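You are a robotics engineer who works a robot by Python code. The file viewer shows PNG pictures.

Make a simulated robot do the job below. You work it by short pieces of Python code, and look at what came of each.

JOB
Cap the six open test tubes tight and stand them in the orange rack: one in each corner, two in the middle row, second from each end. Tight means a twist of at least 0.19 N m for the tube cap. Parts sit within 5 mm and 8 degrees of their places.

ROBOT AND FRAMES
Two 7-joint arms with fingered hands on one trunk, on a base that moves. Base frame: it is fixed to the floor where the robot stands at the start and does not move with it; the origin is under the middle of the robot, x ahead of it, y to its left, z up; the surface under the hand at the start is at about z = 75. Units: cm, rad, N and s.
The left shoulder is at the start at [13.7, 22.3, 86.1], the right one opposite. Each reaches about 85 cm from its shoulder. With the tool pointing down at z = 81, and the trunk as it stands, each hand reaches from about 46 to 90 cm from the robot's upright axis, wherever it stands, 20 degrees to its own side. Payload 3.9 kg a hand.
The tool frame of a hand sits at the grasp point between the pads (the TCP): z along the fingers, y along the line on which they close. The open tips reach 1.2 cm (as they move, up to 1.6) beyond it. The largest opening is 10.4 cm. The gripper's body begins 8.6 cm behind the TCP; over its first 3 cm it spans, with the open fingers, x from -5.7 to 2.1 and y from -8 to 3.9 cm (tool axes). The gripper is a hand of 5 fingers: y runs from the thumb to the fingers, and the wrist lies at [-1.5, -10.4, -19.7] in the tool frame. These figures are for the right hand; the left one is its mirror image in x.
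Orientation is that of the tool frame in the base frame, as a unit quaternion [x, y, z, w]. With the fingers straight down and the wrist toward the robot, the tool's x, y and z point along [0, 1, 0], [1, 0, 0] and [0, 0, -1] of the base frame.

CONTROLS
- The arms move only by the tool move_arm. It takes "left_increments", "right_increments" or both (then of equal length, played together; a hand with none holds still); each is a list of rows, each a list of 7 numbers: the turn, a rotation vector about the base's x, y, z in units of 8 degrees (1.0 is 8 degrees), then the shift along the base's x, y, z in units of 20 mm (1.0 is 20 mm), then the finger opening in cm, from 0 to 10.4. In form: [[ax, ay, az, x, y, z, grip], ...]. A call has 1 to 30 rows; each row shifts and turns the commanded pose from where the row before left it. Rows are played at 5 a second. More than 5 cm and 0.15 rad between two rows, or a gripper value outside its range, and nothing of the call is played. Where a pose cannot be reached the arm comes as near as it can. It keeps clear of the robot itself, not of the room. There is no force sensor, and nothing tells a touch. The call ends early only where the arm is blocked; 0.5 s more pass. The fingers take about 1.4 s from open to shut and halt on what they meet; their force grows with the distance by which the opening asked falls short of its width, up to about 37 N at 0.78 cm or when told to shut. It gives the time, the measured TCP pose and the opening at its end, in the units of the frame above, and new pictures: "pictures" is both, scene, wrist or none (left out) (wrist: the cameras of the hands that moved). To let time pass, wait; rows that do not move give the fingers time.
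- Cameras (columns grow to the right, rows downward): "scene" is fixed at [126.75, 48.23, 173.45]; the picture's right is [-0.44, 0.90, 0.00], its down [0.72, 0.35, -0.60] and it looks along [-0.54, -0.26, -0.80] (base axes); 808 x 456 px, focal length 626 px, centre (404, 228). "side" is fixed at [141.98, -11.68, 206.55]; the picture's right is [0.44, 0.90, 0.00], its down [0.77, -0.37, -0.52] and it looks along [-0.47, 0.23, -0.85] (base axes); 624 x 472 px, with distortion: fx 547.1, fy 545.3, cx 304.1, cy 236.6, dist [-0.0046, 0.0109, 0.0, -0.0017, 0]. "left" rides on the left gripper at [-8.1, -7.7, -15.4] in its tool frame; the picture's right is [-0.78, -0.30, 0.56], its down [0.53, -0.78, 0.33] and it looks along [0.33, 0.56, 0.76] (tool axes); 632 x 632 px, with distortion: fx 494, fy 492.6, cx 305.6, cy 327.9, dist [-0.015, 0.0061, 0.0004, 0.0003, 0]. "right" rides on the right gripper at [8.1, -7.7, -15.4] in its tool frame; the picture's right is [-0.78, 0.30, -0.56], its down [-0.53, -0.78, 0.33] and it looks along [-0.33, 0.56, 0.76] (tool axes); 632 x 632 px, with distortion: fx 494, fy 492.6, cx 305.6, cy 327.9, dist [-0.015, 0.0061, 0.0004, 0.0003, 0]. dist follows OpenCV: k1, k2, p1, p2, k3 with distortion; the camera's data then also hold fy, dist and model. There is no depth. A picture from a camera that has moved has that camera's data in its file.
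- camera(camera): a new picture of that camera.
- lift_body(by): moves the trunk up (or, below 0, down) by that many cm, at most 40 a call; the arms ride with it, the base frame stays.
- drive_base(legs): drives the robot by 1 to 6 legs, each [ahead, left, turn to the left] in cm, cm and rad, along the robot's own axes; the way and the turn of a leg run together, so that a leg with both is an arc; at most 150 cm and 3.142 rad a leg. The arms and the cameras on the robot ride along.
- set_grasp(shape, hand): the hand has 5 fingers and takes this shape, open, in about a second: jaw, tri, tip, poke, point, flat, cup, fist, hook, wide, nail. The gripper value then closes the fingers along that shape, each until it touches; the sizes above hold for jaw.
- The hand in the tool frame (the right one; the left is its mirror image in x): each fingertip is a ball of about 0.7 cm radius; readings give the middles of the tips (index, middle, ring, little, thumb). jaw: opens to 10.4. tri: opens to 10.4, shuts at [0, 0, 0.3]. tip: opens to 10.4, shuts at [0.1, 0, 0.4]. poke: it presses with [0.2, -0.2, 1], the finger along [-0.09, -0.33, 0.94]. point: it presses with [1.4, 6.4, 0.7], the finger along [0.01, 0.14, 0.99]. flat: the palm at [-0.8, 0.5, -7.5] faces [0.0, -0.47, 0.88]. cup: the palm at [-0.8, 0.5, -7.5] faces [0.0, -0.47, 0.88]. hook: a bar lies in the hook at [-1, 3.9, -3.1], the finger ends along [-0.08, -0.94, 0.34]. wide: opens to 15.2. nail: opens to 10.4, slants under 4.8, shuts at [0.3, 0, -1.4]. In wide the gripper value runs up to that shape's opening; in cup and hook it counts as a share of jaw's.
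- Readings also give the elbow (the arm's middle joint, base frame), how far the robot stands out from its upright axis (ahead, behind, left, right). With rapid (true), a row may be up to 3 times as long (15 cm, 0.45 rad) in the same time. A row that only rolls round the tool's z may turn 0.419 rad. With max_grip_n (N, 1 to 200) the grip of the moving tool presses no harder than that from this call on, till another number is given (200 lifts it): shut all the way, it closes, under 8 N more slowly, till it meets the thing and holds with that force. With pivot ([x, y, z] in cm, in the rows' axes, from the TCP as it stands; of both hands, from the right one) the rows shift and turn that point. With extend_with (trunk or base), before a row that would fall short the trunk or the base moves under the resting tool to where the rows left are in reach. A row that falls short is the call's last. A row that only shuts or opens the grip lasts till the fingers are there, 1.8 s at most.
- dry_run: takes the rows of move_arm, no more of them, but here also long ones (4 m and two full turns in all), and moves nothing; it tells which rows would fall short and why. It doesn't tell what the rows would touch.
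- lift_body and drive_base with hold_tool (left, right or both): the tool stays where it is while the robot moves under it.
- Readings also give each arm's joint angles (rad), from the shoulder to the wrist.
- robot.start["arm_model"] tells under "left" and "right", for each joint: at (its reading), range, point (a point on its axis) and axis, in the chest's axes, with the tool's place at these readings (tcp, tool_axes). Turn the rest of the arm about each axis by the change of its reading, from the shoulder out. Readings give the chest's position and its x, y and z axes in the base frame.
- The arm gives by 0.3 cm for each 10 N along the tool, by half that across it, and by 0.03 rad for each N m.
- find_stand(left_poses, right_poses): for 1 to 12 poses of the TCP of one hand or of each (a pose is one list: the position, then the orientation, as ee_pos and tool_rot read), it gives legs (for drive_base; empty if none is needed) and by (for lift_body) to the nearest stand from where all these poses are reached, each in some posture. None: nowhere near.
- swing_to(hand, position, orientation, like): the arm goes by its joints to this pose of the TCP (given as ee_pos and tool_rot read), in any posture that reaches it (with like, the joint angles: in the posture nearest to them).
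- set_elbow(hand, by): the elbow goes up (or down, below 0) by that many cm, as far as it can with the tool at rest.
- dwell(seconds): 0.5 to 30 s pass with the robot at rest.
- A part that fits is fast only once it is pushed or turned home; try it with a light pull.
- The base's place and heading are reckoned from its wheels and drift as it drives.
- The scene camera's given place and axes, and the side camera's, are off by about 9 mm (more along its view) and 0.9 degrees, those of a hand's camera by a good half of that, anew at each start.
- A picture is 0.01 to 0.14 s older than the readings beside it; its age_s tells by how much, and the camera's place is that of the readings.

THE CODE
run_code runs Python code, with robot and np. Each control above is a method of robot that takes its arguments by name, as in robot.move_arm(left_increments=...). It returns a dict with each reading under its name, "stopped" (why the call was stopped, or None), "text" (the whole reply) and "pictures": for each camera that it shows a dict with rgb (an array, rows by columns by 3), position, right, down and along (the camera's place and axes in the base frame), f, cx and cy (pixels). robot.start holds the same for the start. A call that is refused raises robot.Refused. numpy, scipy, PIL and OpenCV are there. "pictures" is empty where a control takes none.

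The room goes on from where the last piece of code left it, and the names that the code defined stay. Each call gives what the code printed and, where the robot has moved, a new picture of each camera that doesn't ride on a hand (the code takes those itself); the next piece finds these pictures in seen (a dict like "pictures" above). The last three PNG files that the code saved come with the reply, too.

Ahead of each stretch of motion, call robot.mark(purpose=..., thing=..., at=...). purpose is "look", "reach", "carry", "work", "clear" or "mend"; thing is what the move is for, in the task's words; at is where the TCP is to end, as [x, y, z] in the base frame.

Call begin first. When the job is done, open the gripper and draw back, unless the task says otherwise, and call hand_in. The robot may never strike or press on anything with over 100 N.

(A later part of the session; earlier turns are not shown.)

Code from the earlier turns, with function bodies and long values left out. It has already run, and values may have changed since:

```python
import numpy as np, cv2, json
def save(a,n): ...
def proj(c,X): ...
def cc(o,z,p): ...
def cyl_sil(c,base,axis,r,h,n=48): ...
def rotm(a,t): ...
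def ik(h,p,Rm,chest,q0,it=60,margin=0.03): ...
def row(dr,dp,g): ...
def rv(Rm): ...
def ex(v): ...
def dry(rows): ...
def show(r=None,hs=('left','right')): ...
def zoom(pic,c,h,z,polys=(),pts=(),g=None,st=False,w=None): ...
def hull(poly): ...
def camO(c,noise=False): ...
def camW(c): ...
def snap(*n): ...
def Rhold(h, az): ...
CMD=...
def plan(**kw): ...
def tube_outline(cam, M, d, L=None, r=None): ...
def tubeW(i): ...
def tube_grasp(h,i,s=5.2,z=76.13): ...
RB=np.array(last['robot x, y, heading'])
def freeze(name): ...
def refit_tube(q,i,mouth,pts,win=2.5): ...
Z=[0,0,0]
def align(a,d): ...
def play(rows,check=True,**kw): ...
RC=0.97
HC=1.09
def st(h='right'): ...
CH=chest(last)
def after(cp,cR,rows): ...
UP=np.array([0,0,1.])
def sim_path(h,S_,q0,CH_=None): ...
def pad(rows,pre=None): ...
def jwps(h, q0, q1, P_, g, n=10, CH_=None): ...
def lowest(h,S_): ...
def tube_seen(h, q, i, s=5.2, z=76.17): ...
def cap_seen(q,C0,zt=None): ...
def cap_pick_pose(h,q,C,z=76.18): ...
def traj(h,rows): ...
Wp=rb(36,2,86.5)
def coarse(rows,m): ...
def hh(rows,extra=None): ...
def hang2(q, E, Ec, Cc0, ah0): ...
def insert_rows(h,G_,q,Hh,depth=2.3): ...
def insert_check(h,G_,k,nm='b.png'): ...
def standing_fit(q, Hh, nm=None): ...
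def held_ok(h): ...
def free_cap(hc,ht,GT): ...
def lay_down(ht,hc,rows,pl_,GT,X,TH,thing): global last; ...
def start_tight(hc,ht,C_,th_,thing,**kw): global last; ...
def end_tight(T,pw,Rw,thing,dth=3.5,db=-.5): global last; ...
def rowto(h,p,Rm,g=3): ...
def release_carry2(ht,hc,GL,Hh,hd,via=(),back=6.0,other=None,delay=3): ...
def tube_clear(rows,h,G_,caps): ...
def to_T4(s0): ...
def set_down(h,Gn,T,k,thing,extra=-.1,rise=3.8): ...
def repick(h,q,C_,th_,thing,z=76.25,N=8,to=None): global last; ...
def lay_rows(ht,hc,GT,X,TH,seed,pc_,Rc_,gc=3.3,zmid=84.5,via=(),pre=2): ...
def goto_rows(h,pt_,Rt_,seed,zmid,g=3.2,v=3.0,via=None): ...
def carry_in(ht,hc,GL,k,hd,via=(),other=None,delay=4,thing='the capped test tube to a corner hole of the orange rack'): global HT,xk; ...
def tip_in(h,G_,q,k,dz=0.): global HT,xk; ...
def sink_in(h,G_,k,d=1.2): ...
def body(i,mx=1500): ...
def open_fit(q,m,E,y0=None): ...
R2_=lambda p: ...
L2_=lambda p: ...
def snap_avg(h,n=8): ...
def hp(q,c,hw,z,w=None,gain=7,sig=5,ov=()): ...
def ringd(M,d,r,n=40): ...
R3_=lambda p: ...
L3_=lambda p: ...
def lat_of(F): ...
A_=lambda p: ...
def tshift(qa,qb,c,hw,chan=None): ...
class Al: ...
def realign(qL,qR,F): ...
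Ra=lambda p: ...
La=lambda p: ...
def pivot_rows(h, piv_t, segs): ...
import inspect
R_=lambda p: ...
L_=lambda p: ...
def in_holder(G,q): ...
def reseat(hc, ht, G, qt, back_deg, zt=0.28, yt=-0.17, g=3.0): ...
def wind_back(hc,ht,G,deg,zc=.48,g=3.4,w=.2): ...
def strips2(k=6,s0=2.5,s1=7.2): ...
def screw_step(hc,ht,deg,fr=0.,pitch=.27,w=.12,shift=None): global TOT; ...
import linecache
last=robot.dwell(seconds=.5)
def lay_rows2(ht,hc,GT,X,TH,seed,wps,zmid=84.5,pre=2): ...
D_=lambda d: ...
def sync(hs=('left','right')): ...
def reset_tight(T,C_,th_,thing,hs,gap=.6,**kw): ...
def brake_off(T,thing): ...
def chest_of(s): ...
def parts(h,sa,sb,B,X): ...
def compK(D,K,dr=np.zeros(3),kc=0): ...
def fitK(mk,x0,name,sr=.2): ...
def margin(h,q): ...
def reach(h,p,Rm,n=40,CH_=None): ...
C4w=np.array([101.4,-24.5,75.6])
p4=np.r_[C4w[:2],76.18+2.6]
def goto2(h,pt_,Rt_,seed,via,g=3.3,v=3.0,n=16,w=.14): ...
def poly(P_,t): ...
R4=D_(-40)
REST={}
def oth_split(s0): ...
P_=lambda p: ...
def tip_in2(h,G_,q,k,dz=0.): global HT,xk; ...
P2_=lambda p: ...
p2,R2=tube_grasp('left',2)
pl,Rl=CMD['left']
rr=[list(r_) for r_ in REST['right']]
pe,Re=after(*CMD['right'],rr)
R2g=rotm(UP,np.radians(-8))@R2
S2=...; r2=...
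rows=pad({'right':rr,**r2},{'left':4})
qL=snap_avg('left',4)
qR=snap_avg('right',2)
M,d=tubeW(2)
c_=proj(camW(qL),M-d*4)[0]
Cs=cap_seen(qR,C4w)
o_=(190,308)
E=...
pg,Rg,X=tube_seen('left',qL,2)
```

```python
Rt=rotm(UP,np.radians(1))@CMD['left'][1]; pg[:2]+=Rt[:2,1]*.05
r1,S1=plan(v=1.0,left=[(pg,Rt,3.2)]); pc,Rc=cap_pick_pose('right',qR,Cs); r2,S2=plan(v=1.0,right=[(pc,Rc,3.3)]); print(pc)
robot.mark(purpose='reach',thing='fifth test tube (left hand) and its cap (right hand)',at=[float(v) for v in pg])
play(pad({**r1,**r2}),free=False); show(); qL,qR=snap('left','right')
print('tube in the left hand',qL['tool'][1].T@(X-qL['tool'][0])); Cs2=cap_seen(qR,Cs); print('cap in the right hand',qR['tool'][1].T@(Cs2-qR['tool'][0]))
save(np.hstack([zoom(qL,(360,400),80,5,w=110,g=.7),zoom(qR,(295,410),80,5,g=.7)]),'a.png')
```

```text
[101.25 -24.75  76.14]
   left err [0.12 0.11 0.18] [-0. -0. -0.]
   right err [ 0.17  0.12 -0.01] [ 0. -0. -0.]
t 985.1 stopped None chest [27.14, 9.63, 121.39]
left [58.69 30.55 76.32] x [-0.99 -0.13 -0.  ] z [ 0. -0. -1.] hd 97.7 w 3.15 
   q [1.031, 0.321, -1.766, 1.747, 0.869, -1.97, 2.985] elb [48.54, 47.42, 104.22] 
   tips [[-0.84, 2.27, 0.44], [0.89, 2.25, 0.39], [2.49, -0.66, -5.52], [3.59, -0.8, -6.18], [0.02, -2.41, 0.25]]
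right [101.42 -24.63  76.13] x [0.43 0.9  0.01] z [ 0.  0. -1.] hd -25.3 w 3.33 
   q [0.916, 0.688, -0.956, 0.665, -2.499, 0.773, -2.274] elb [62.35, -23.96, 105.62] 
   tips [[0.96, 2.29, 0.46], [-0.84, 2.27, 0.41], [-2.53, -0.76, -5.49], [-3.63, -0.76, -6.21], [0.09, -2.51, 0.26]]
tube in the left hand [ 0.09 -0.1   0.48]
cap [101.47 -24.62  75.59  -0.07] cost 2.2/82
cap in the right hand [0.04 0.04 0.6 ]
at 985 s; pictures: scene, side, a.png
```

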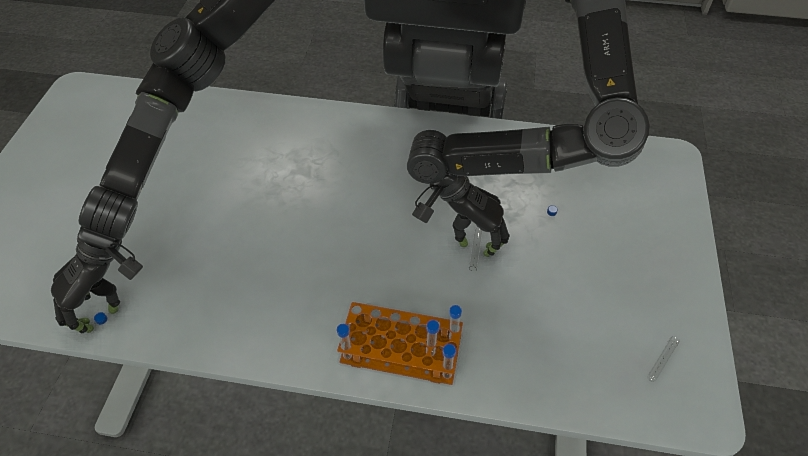

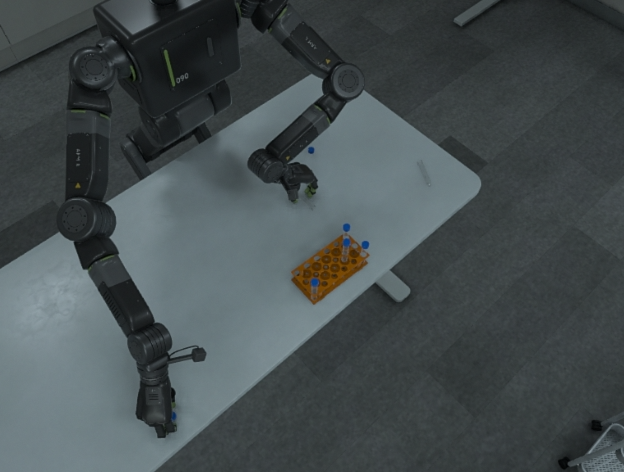

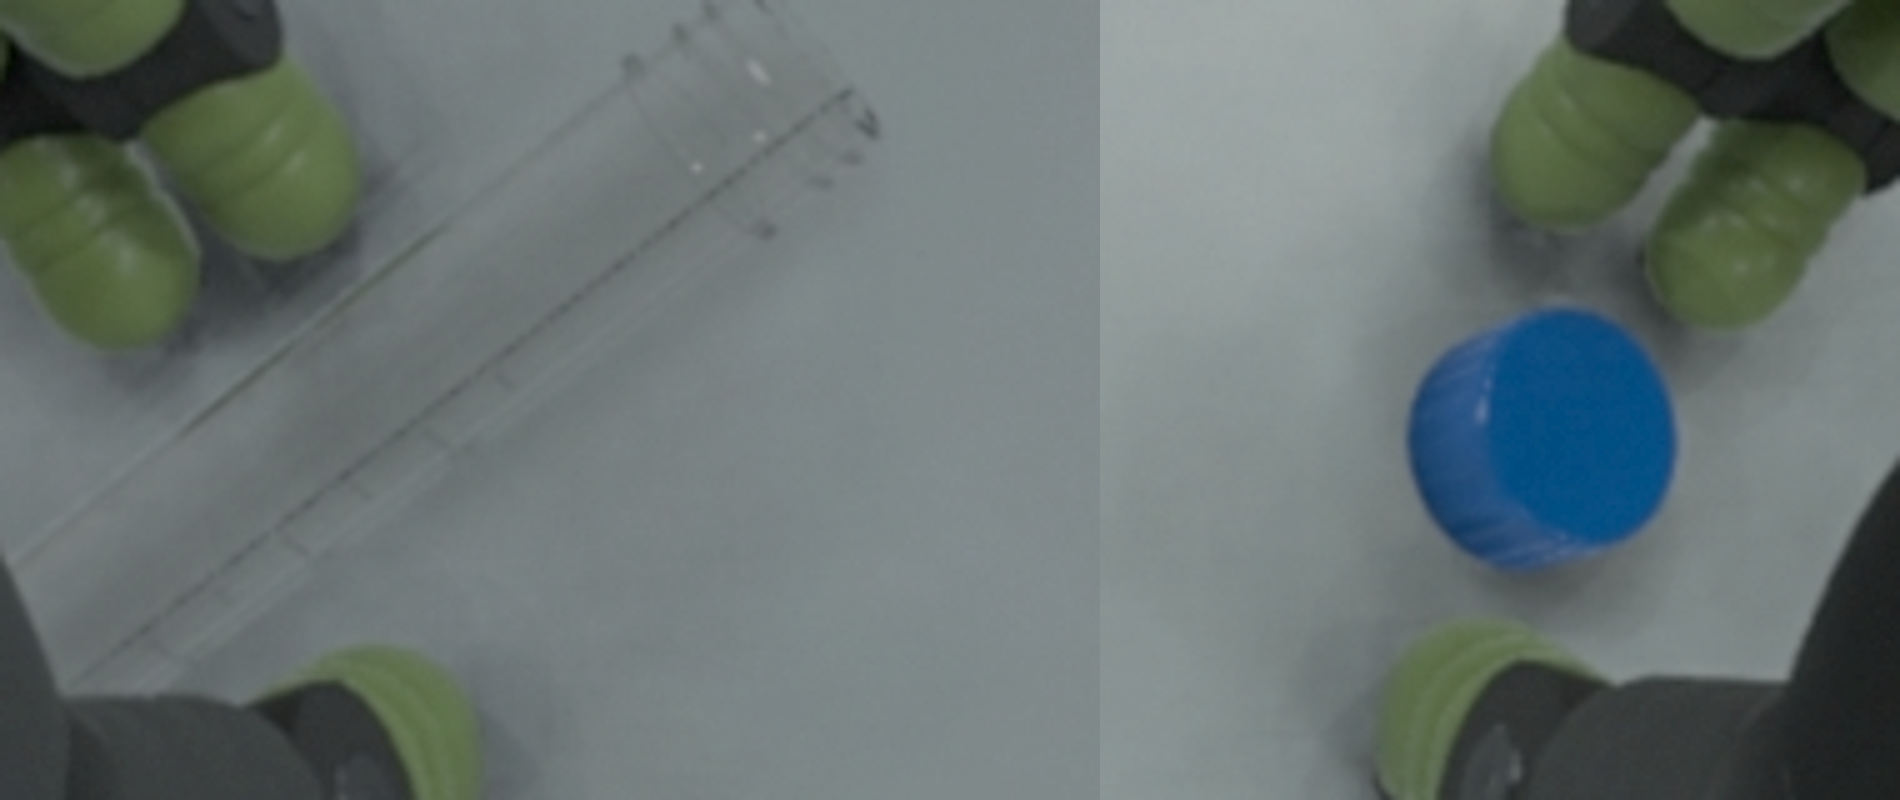

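```python
play({'left':[row(Z,np.array([-.03,-.05,-.19]),2.6)]},free=False); q_=snap('left'); print(q_['tool'][0],CMD['left'][0])
play({'left':[row(Z,Z,0)]},free=False,max_grip_n=10)
play({'right':[row(Z,Z,0)]},free=False,max_grip_n=15); last=robot.dwell(seconds=.5); st('left'); st('right')
qL=snap_avg('left',4); qR=snap('right'); print(qL['tool'][0])
save(np.hstack([zoom(qL,(370,390),85,5,w=110,g=.7),zoom(qR,(295,410),85,5,g=.7)]),'a.png')
```

```text
left err [0.04 0.01 0.1 ] [ 0. -0. -0.]
[58.56 30.52 76.09] [58.54 30.39 75.95]
   left err [0.02 0.16 0.35] [ 0.01 -0.   -0.  ]
   right err [-0.06  0.17  0.18] [ 0.01 -0.   -0.  ]
   left w 1.55 I [-0.88, 1.46, 0.41] M [0.91, 1.37, 0.32] T [0.0, -1.24, 0.22]
   right w 1.02 I [0.8, 1.08, 0.45] M [-0.97, 1.03, 0.3] T [-0.03, -1.43, 0.28]
[58.61 30.57 76.28]
at 988 s; pictures: scene, side, a.png
```

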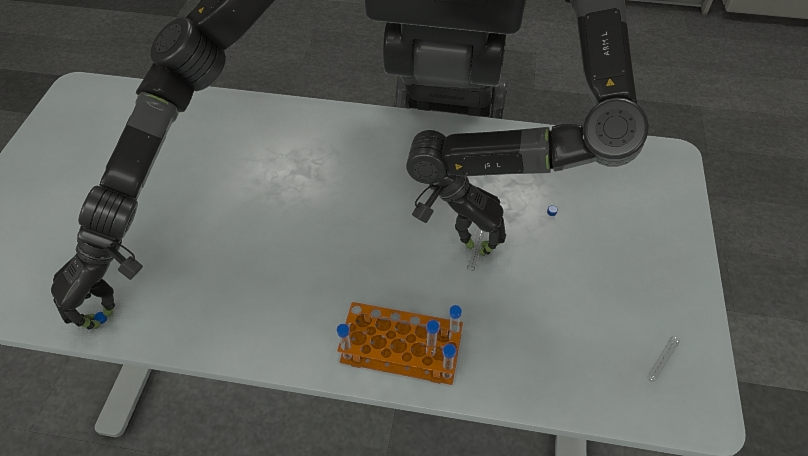

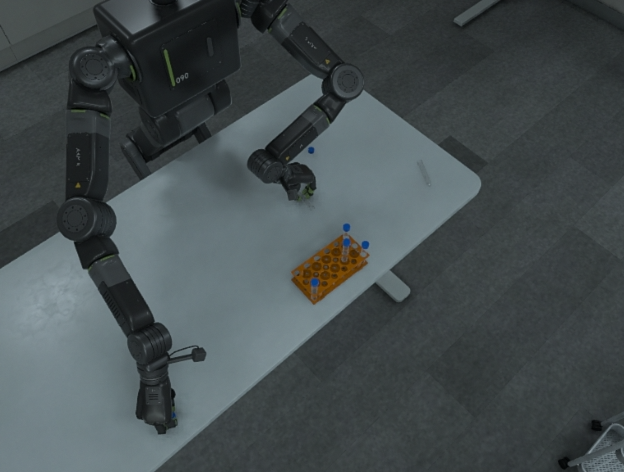

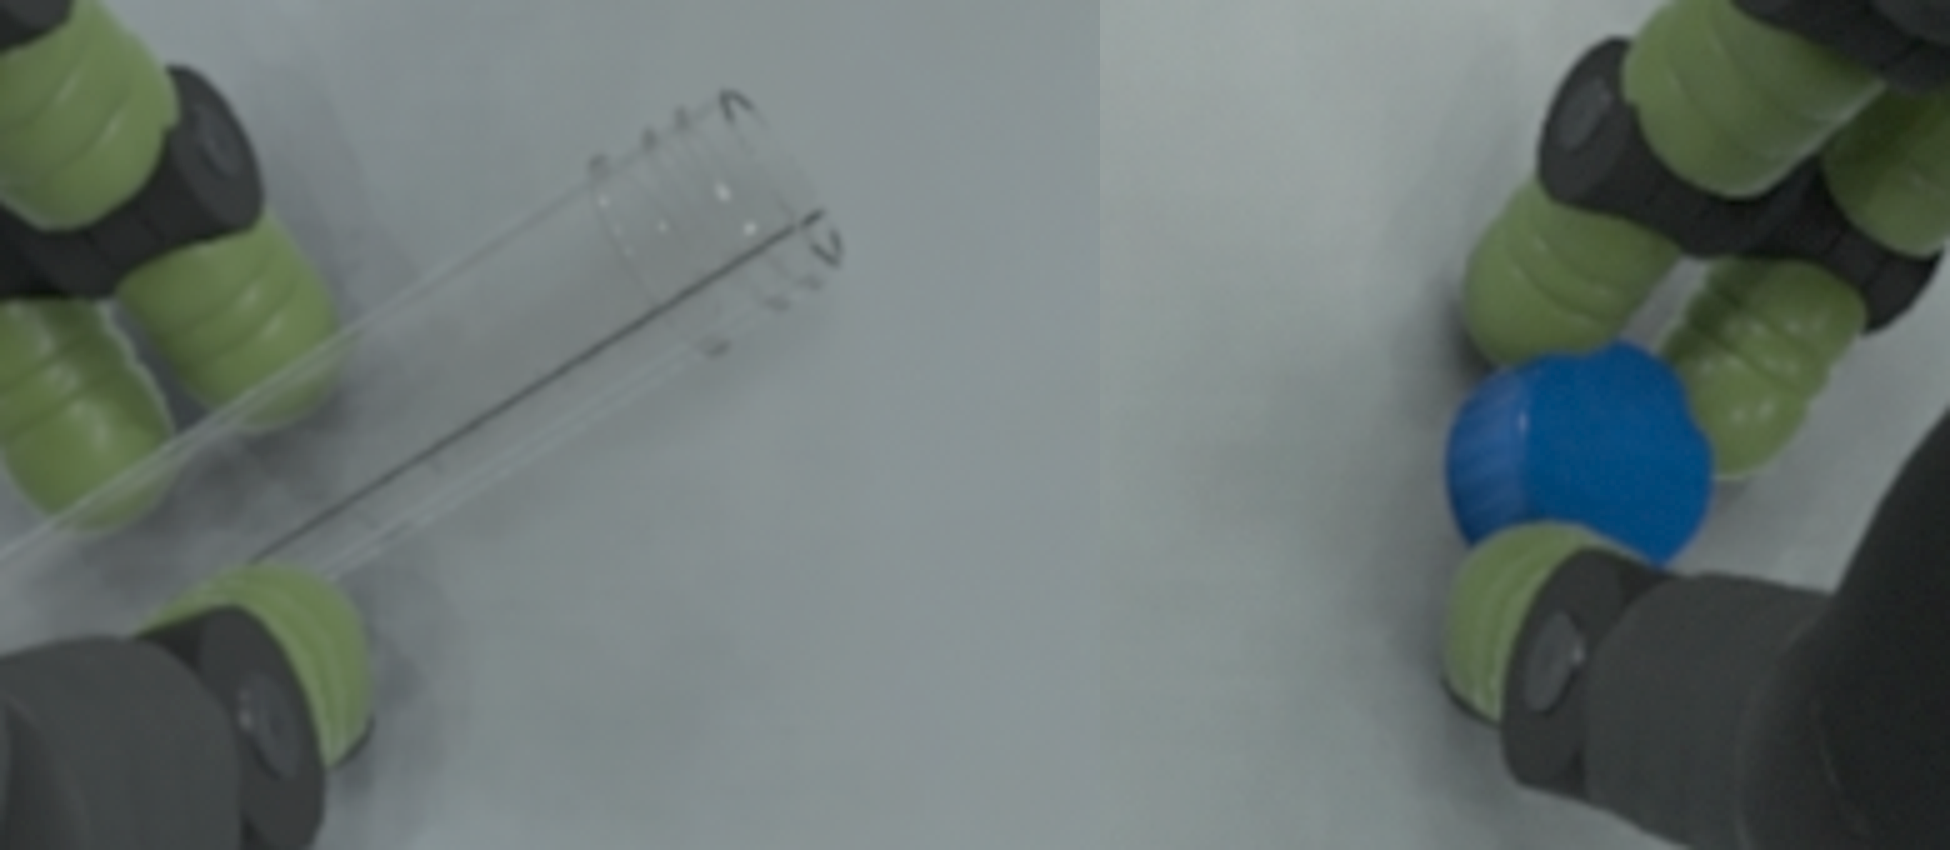

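```python
robot.mark(purpose='carry',thing='fifth test tube and its cap, to meet in front of the chest',at=[float(v) for v in Wp])
play({'left':[row(Z,[0,0,z_],0) for z_ in(.3,.5,.7,.8,.6)],'right':[row(Z,[0,0,z_],0) for z_ in(.2,.5,.7,.8,.8)]},free=False); st('left'); st('right'); held_ok('left')
qL=snap_avg('left',6); qR=snap('right'); freeze('T2'); freeze('C4')
save(np.hstack([hp(qL,(370,390),85,5,w=110,gain=4),zoom(qR,(295,410),85,5,g=.7)]),'a.png')
```

```text
left err [ 0.02 -0.08 -0.06] [-0. -0. -0.]
   right err [ 0.06 -0.04 -0.05] [ 0.  0. -0.]
   left w 1.53 I [-0.86, 1.25, 0.5] M [0.94, 1.36, 0.36] T [0.0, -1.24, 0.22]
   right w 0.94 I [0.8, 1.08, 0.45] M [-0.93, 1.18, 0.41] T [-0.07, -1.45, 0.27]
pad gap 2.54
at 990 s; pictures: scene, side, a.png
```

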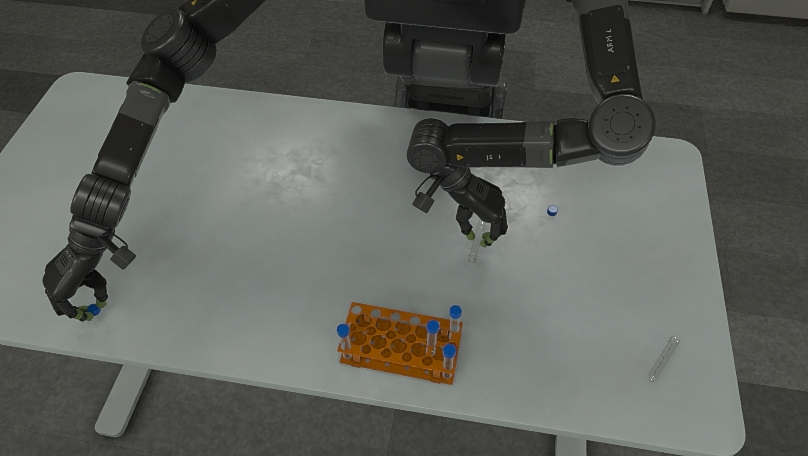

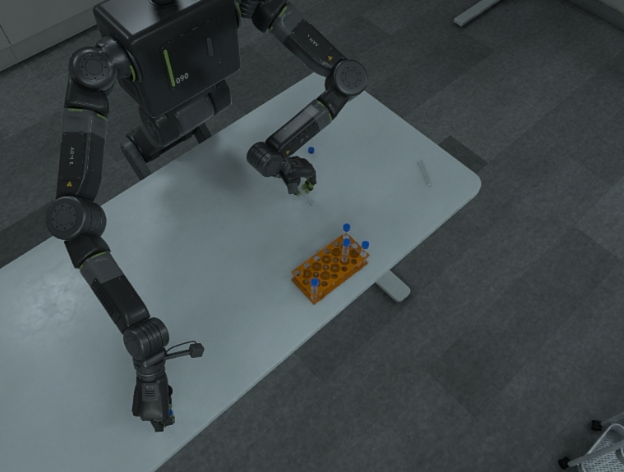

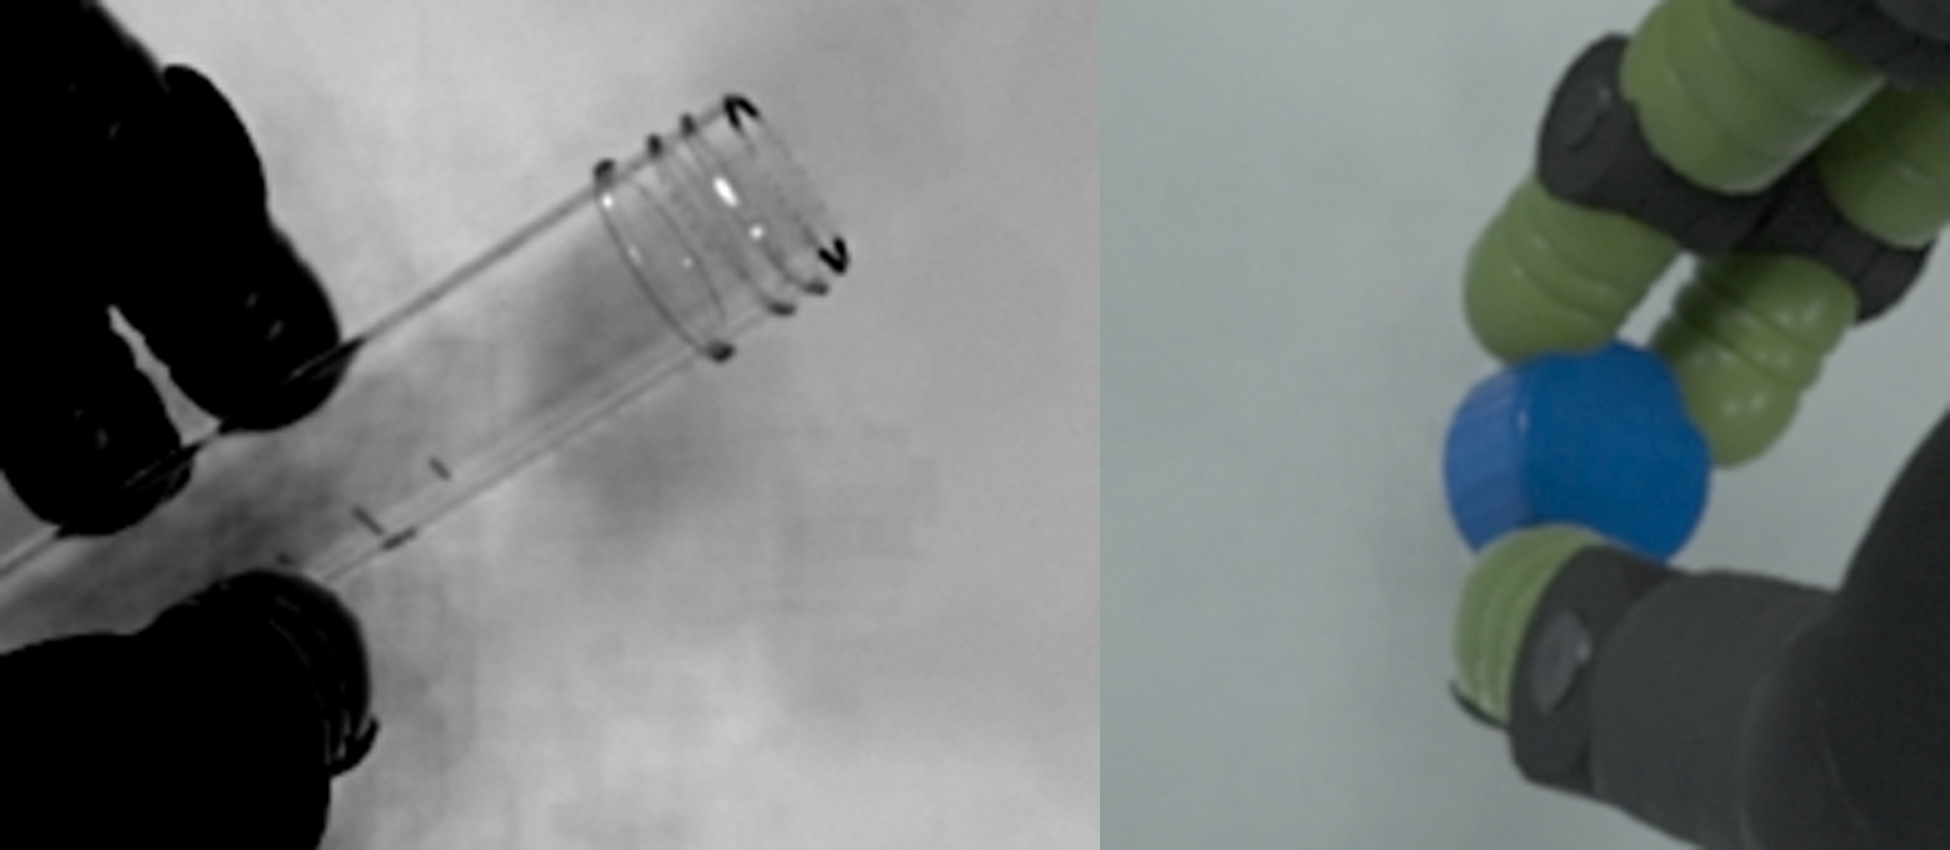

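```python
L_=lambda p:cc((260,305),5,p)
oT=open_fit(qL,L_((790,183)),[L_(p) for p in[(590,183),(480,257),(370,332),(30,556),(690,359),(520,466),(340,579)]]); print(oT['Mt'],oT['dt'])
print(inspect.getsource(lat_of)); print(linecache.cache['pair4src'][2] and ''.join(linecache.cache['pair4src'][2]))
```

```text
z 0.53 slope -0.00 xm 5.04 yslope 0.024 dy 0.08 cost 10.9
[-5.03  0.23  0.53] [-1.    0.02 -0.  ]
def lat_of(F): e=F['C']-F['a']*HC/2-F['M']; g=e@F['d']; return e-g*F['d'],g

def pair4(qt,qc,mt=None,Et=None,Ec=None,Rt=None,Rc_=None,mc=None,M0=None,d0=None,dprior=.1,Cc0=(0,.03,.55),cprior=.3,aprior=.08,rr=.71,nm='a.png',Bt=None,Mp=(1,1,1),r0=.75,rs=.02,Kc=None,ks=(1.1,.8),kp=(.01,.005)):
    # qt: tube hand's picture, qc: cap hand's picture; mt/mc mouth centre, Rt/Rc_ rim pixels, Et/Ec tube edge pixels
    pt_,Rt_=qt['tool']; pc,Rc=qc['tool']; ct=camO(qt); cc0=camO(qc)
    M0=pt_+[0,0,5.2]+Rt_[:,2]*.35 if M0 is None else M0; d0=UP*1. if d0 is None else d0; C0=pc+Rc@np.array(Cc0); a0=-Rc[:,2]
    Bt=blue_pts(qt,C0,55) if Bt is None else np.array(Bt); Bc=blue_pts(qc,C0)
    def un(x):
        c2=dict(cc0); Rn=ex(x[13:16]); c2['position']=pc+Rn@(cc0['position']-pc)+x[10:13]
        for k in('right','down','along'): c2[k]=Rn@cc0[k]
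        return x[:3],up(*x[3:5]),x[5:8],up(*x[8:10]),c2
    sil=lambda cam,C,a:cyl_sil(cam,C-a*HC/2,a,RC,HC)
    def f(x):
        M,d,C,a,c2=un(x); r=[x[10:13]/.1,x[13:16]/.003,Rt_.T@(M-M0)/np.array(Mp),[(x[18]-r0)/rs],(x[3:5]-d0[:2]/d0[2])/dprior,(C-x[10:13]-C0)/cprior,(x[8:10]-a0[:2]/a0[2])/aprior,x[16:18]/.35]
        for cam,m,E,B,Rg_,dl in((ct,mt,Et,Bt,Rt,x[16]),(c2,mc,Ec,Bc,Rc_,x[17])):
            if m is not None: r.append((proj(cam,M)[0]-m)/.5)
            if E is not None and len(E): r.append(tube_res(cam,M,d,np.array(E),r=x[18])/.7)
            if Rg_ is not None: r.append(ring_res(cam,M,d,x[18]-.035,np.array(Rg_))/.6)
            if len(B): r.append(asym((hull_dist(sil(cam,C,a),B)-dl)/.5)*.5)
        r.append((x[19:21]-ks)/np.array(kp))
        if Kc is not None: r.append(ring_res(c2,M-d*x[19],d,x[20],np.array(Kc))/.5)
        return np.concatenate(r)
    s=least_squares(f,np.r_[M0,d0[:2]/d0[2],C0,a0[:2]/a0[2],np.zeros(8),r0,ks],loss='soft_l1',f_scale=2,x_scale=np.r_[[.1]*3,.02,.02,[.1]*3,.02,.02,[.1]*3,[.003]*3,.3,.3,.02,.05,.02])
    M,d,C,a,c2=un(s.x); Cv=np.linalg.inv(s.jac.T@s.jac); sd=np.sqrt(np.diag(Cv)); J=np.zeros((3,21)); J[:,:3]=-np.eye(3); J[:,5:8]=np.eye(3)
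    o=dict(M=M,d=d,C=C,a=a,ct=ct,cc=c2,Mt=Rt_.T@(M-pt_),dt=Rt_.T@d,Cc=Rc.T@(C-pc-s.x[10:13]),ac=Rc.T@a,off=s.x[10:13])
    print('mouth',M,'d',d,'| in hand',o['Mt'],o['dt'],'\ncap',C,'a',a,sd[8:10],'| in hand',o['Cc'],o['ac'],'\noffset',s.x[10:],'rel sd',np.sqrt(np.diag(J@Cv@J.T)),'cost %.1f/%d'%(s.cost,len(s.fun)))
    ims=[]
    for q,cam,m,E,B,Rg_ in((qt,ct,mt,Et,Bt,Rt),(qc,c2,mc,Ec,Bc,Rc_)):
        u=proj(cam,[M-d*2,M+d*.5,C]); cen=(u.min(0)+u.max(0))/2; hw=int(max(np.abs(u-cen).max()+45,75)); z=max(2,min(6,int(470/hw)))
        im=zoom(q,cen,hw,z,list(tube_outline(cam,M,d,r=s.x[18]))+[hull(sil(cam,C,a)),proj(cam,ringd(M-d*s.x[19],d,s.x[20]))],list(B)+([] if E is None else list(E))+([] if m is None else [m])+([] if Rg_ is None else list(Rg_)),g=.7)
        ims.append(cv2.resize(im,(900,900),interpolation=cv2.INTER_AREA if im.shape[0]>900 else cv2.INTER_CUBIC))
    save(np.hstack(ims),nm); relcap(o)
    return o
at 990 s; pictures: none, as the robot has not moved
```

```python
def meet_plan(ht,hc,oT,az,hd,Wp_,uu,seed_t,seed_c,via_c,tilt=11,gap=1.2,Cc=(0,.1,.62),via_t=None,verbose=True):
    Rh_=Rhold(ht,RB[2]+np.radians(az)); Rh_=align(Rh_@oT['dt'],UP*1.)@Rh_
    p,Rm=CMD[ht]; q0=np.array(last[ht+'_joint angles']); q1,ok=ik(ht,Wp_,Rh_,CH,seed_t,it=100)
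    W=jwps(ht,q0,q1,[p]+(via_t or [np.r_[p[:2]*.7+Wp_[:2]*.3,84]])+[Wp_],0,n=12)
    r1,S1=plan(v=2.6,w=.12,**{ht:[w[:3] for w in W[:-1]]+[(Wp_,Rh_,0)]})
    Rs=ex(np.cross(UP,uu)*np.radians(tilt))@D_(hd); tp=Wp_+Rh_@oT['Mt']+UP*gap+uu*.25-Rs@(np.array(Cc)+[0,0,HC/2]); pl,Rl=CMD[hc]; n=len(via_c)
    r2,S2=plan(v=3.2,**{hc:[(np.array(v,float),ex(rv(Rs@Rl.T)*(i+.5)/(n+.2))@Rl,0) for i,v in enumerate(via_c)]+[(tp+UP*1.2+(np.array(via_c[-1])-tp)*[.15,.15,0],Rs,0),(tp,Rs,0)]})
    rows=pad({**r1,**r2},{hc:max(0,len(r1[ht])+2-len(r2[hc]))})
    if verbose:
        print(np.round(q1,2),ok,len(r1[ht]),len(r2[hc]),dry(rows),hh(rows,(ht,oT['Mt'],-oT['dt'])),'hand low',lowest(ht,S1[ht][2:]))
        print('tube ends',np.round([min((p_+R_2@(oT['Mt']-oT['dt']*9.8))[2],(p_+R_2@oT['Mt'])[2]) for p_,R_2 in traj(ht,rows)][::2],1))
        print(np.round(sim_path(hc,S2[hc],last[hc+'_joint angles'])[-1],2),np.round(sim_path(ht,S1[ht],q0)[-1],2))
    return rows,tp,Rs,Rh_
uu=rotm(UP,RB[2]+np.radians(15))@np.array([1.,0,0])
for az,hd in((-60,55),(-60,65)):
    rows,tp,Rs,Rh_=meet_plan('left','right',oT,az,hd,Wp,uu,[-.07,.48,-.7,1.82,-.07,.1,1.92],None,[[96,-18,85],[78,5,93]])
    lv=rv(D_(hd)@Rs.T); A=coarse(rows['right'],8)+[row(lv,-UP*1.8,0)]; B=coarse(rows['left'],8)+[row(Z,Z,0)]; k=30-max(len(A),len(B))
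    while len(A)<len(B): A.append(row(Z,Z,0))
    while len(B)<len(A): B.append(row(Z,Z,0))
    for dc,dt_ in((310,35),(330,20),(350,0)):
        t=robot.dry_run(right_increments=A+[row(-UP*np.radians(dc/k),Z,0)]*k,left_increments=B+[row(UP*np.radians(dt_/k),Z,0)]*k)['text']; print('   ',az,hd,dc,dt_,30-k,' | '.join(l[:170] for l in t.split('\n') if 'fingertips' not in l))
```

```text
[ 0.25  0.72 -0.99  1.68  0.02  0.41  2.11] True 21 22 every row is in reach [42.9 44.  44.  42.9 42.  41.2 40.2 39.2 38.1 35.7 33.1 30.6 28.3 26.3 23.6 20.1 16.5 13.1  9.7  6.5  3.7  1.7  1.1  1.3] hand low 77.81200401207207
tube ends [78.3 78.7 79.3 79.9 80.6 81.1 81.2 81.1 81.1 81.3 81.7 81.7]
[ 1.05  0.46 -1.17  1.99 -2.06  1.38 -2.69  1.  ] [ 0.1   0.62 -0.76  1.68 -0.46  0.44  2.49  1.  ]
    -60 55 310 35 9 every row is in reach
    -60 55 330 20 9 every row is in reach
    -60 55 350 0 9 every row is in reach
[ 0.25  0.72 -0.99  1.68  0.02  0.41  2.11] True 21 22 every row is in reach [42.9 44.  44.  42.9 42.1 41.4 40.4 39.5 38.5 36.1 33.7 31.3 29.1 26.9 23.3 19.8 16.3 12.8  9.5  6.3  3.4  1.5  1.   1.3] hand low 77.81200401207207
tube ends [78.3 78.7 79.3 79.9 80.6 81.1 81.2 81.1 81.1 81.3 81.7 81.7]
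[ 1.06  0.47 -1.16  1.94 -1.94  1.32 -2.91  1.  ] [ 0.1   0.62 -0.76  1.68 -0.46  0.44  2.49  1.  ]
    -60 65 310 35 9 every row is in reach
    -60 65 330 20 9 every row is in reach
    -60 65 350 0 9 every row is in reach
at 990 s; pictures: scene, side
```

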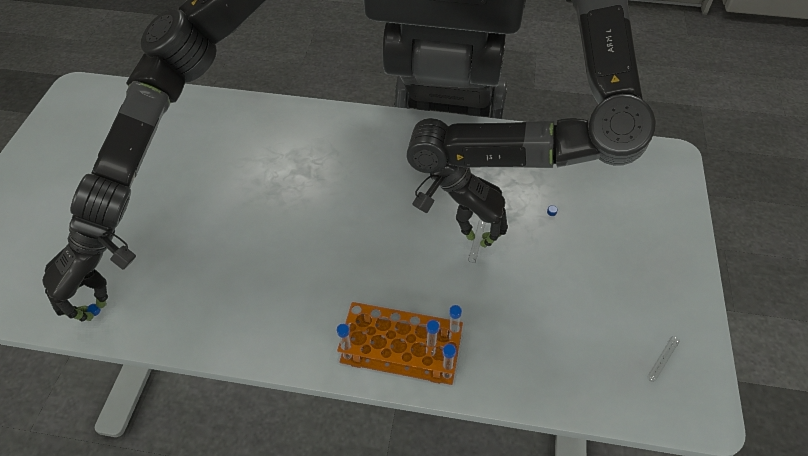

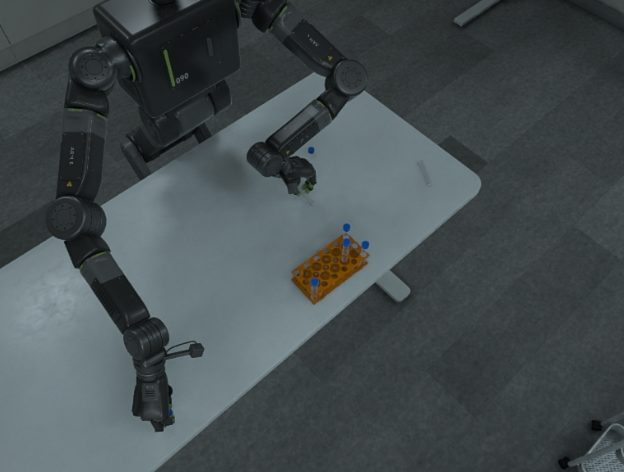

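```python
rows,tp,Rs,Rh_=meet_plan('left','right',oT,-60,60,Wp,uu,[-.07,.48,-.7,1.82,-.07,.1,1.92],None,[[96,-18,85],[78,5,93.5]],gap=1.35)
robot.mark(purpose='carry',thing='fifth cap over the mouth of the fifth test tube',at=[float(v) for v in tp])
play(rows); show(); held_ok('left'); sync()
qL=snap_avg('left',8); qR=snap_avg('right',8)
save(zoom(qL,(420,335),60,10,g=.7,w=85),'a.png'); save(hp(qR,(265,430),55,10,w=85,gain=4),'b.png')
```

```text
[ 0.25  0.72 -0.99  1.68  0.02  0.41  2.11] True 21 22 every row is in reach [42.9 44.  44.  42.9 42.1 41.3 40.3 39.3 38.3 36.  33.5 31.2 29.  27.  23.6 20.1 16.5 13.1  9.7  6.5  3.7  1.7  1.2  1.4] hand low 77.81200401207207
tube ends [78.3 78.7 79.3 79.9 80.6 81.1 81.2 81.1 81.1 81.3 81.7 81.7]
[ 1.06  0.47 -1.16  1.97 -2.    1.35 -2.8   1.  ] [ 0.1   0.62 -0.76  1.68 -0.46  0.44  2.49  1.  ]
   left err [ 0.02  0.02 -0.08] [ 0.  0. -0.]
   right err [ 0.07 -0.09  0.  ] [ 0. -0.  0.]
t 995.9 stopped None chest [27.05, 9.9, 121.19]
left [63.87 21.33 86.42] x [ 0.02  0.   -1.  ] z [ 0.13 -0.99 -0.  ] hd 7.6 w 1.39 
   q [0.176, 0.667, -0.88, 1.672, -0.215, 0.415, 2.292] elb [25.57, 52.13, 95.3] 
   tips [[-0.86, 1.25, 0.5], [0.94, 1.36, 0.36], [2.5, -0.39, -6.51], [3.71, -0.65, -7.08], [-0.01, -1.35, 0.22]]
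right [64.49 20.85 94.05] x [-0.95  0.27  0.13] z [-0.16 -0.09 -0.98] hd 75.5 w 0.89 
   q [1.044, 0.478, -1.161, 1.974, -2.007, 1.342, -2.808] elb [65.26, -16.8, 106.59] 
   tips [[0.8, 1.08, 0.45], [-0.88, 1.25, 0.26], [-2.53, -0.37, -6.55], [-3.75, -0.49, -7.12], [0.02, -1.52, 0.34]]
pad gap 2.66
left bookkeeping off by [ 0.03 -0.   -0.  ]
right bookkeeping off by [-0.04  0.06 -0.02]
at 996 s; pictures: scene, side, a.png, b.png
```

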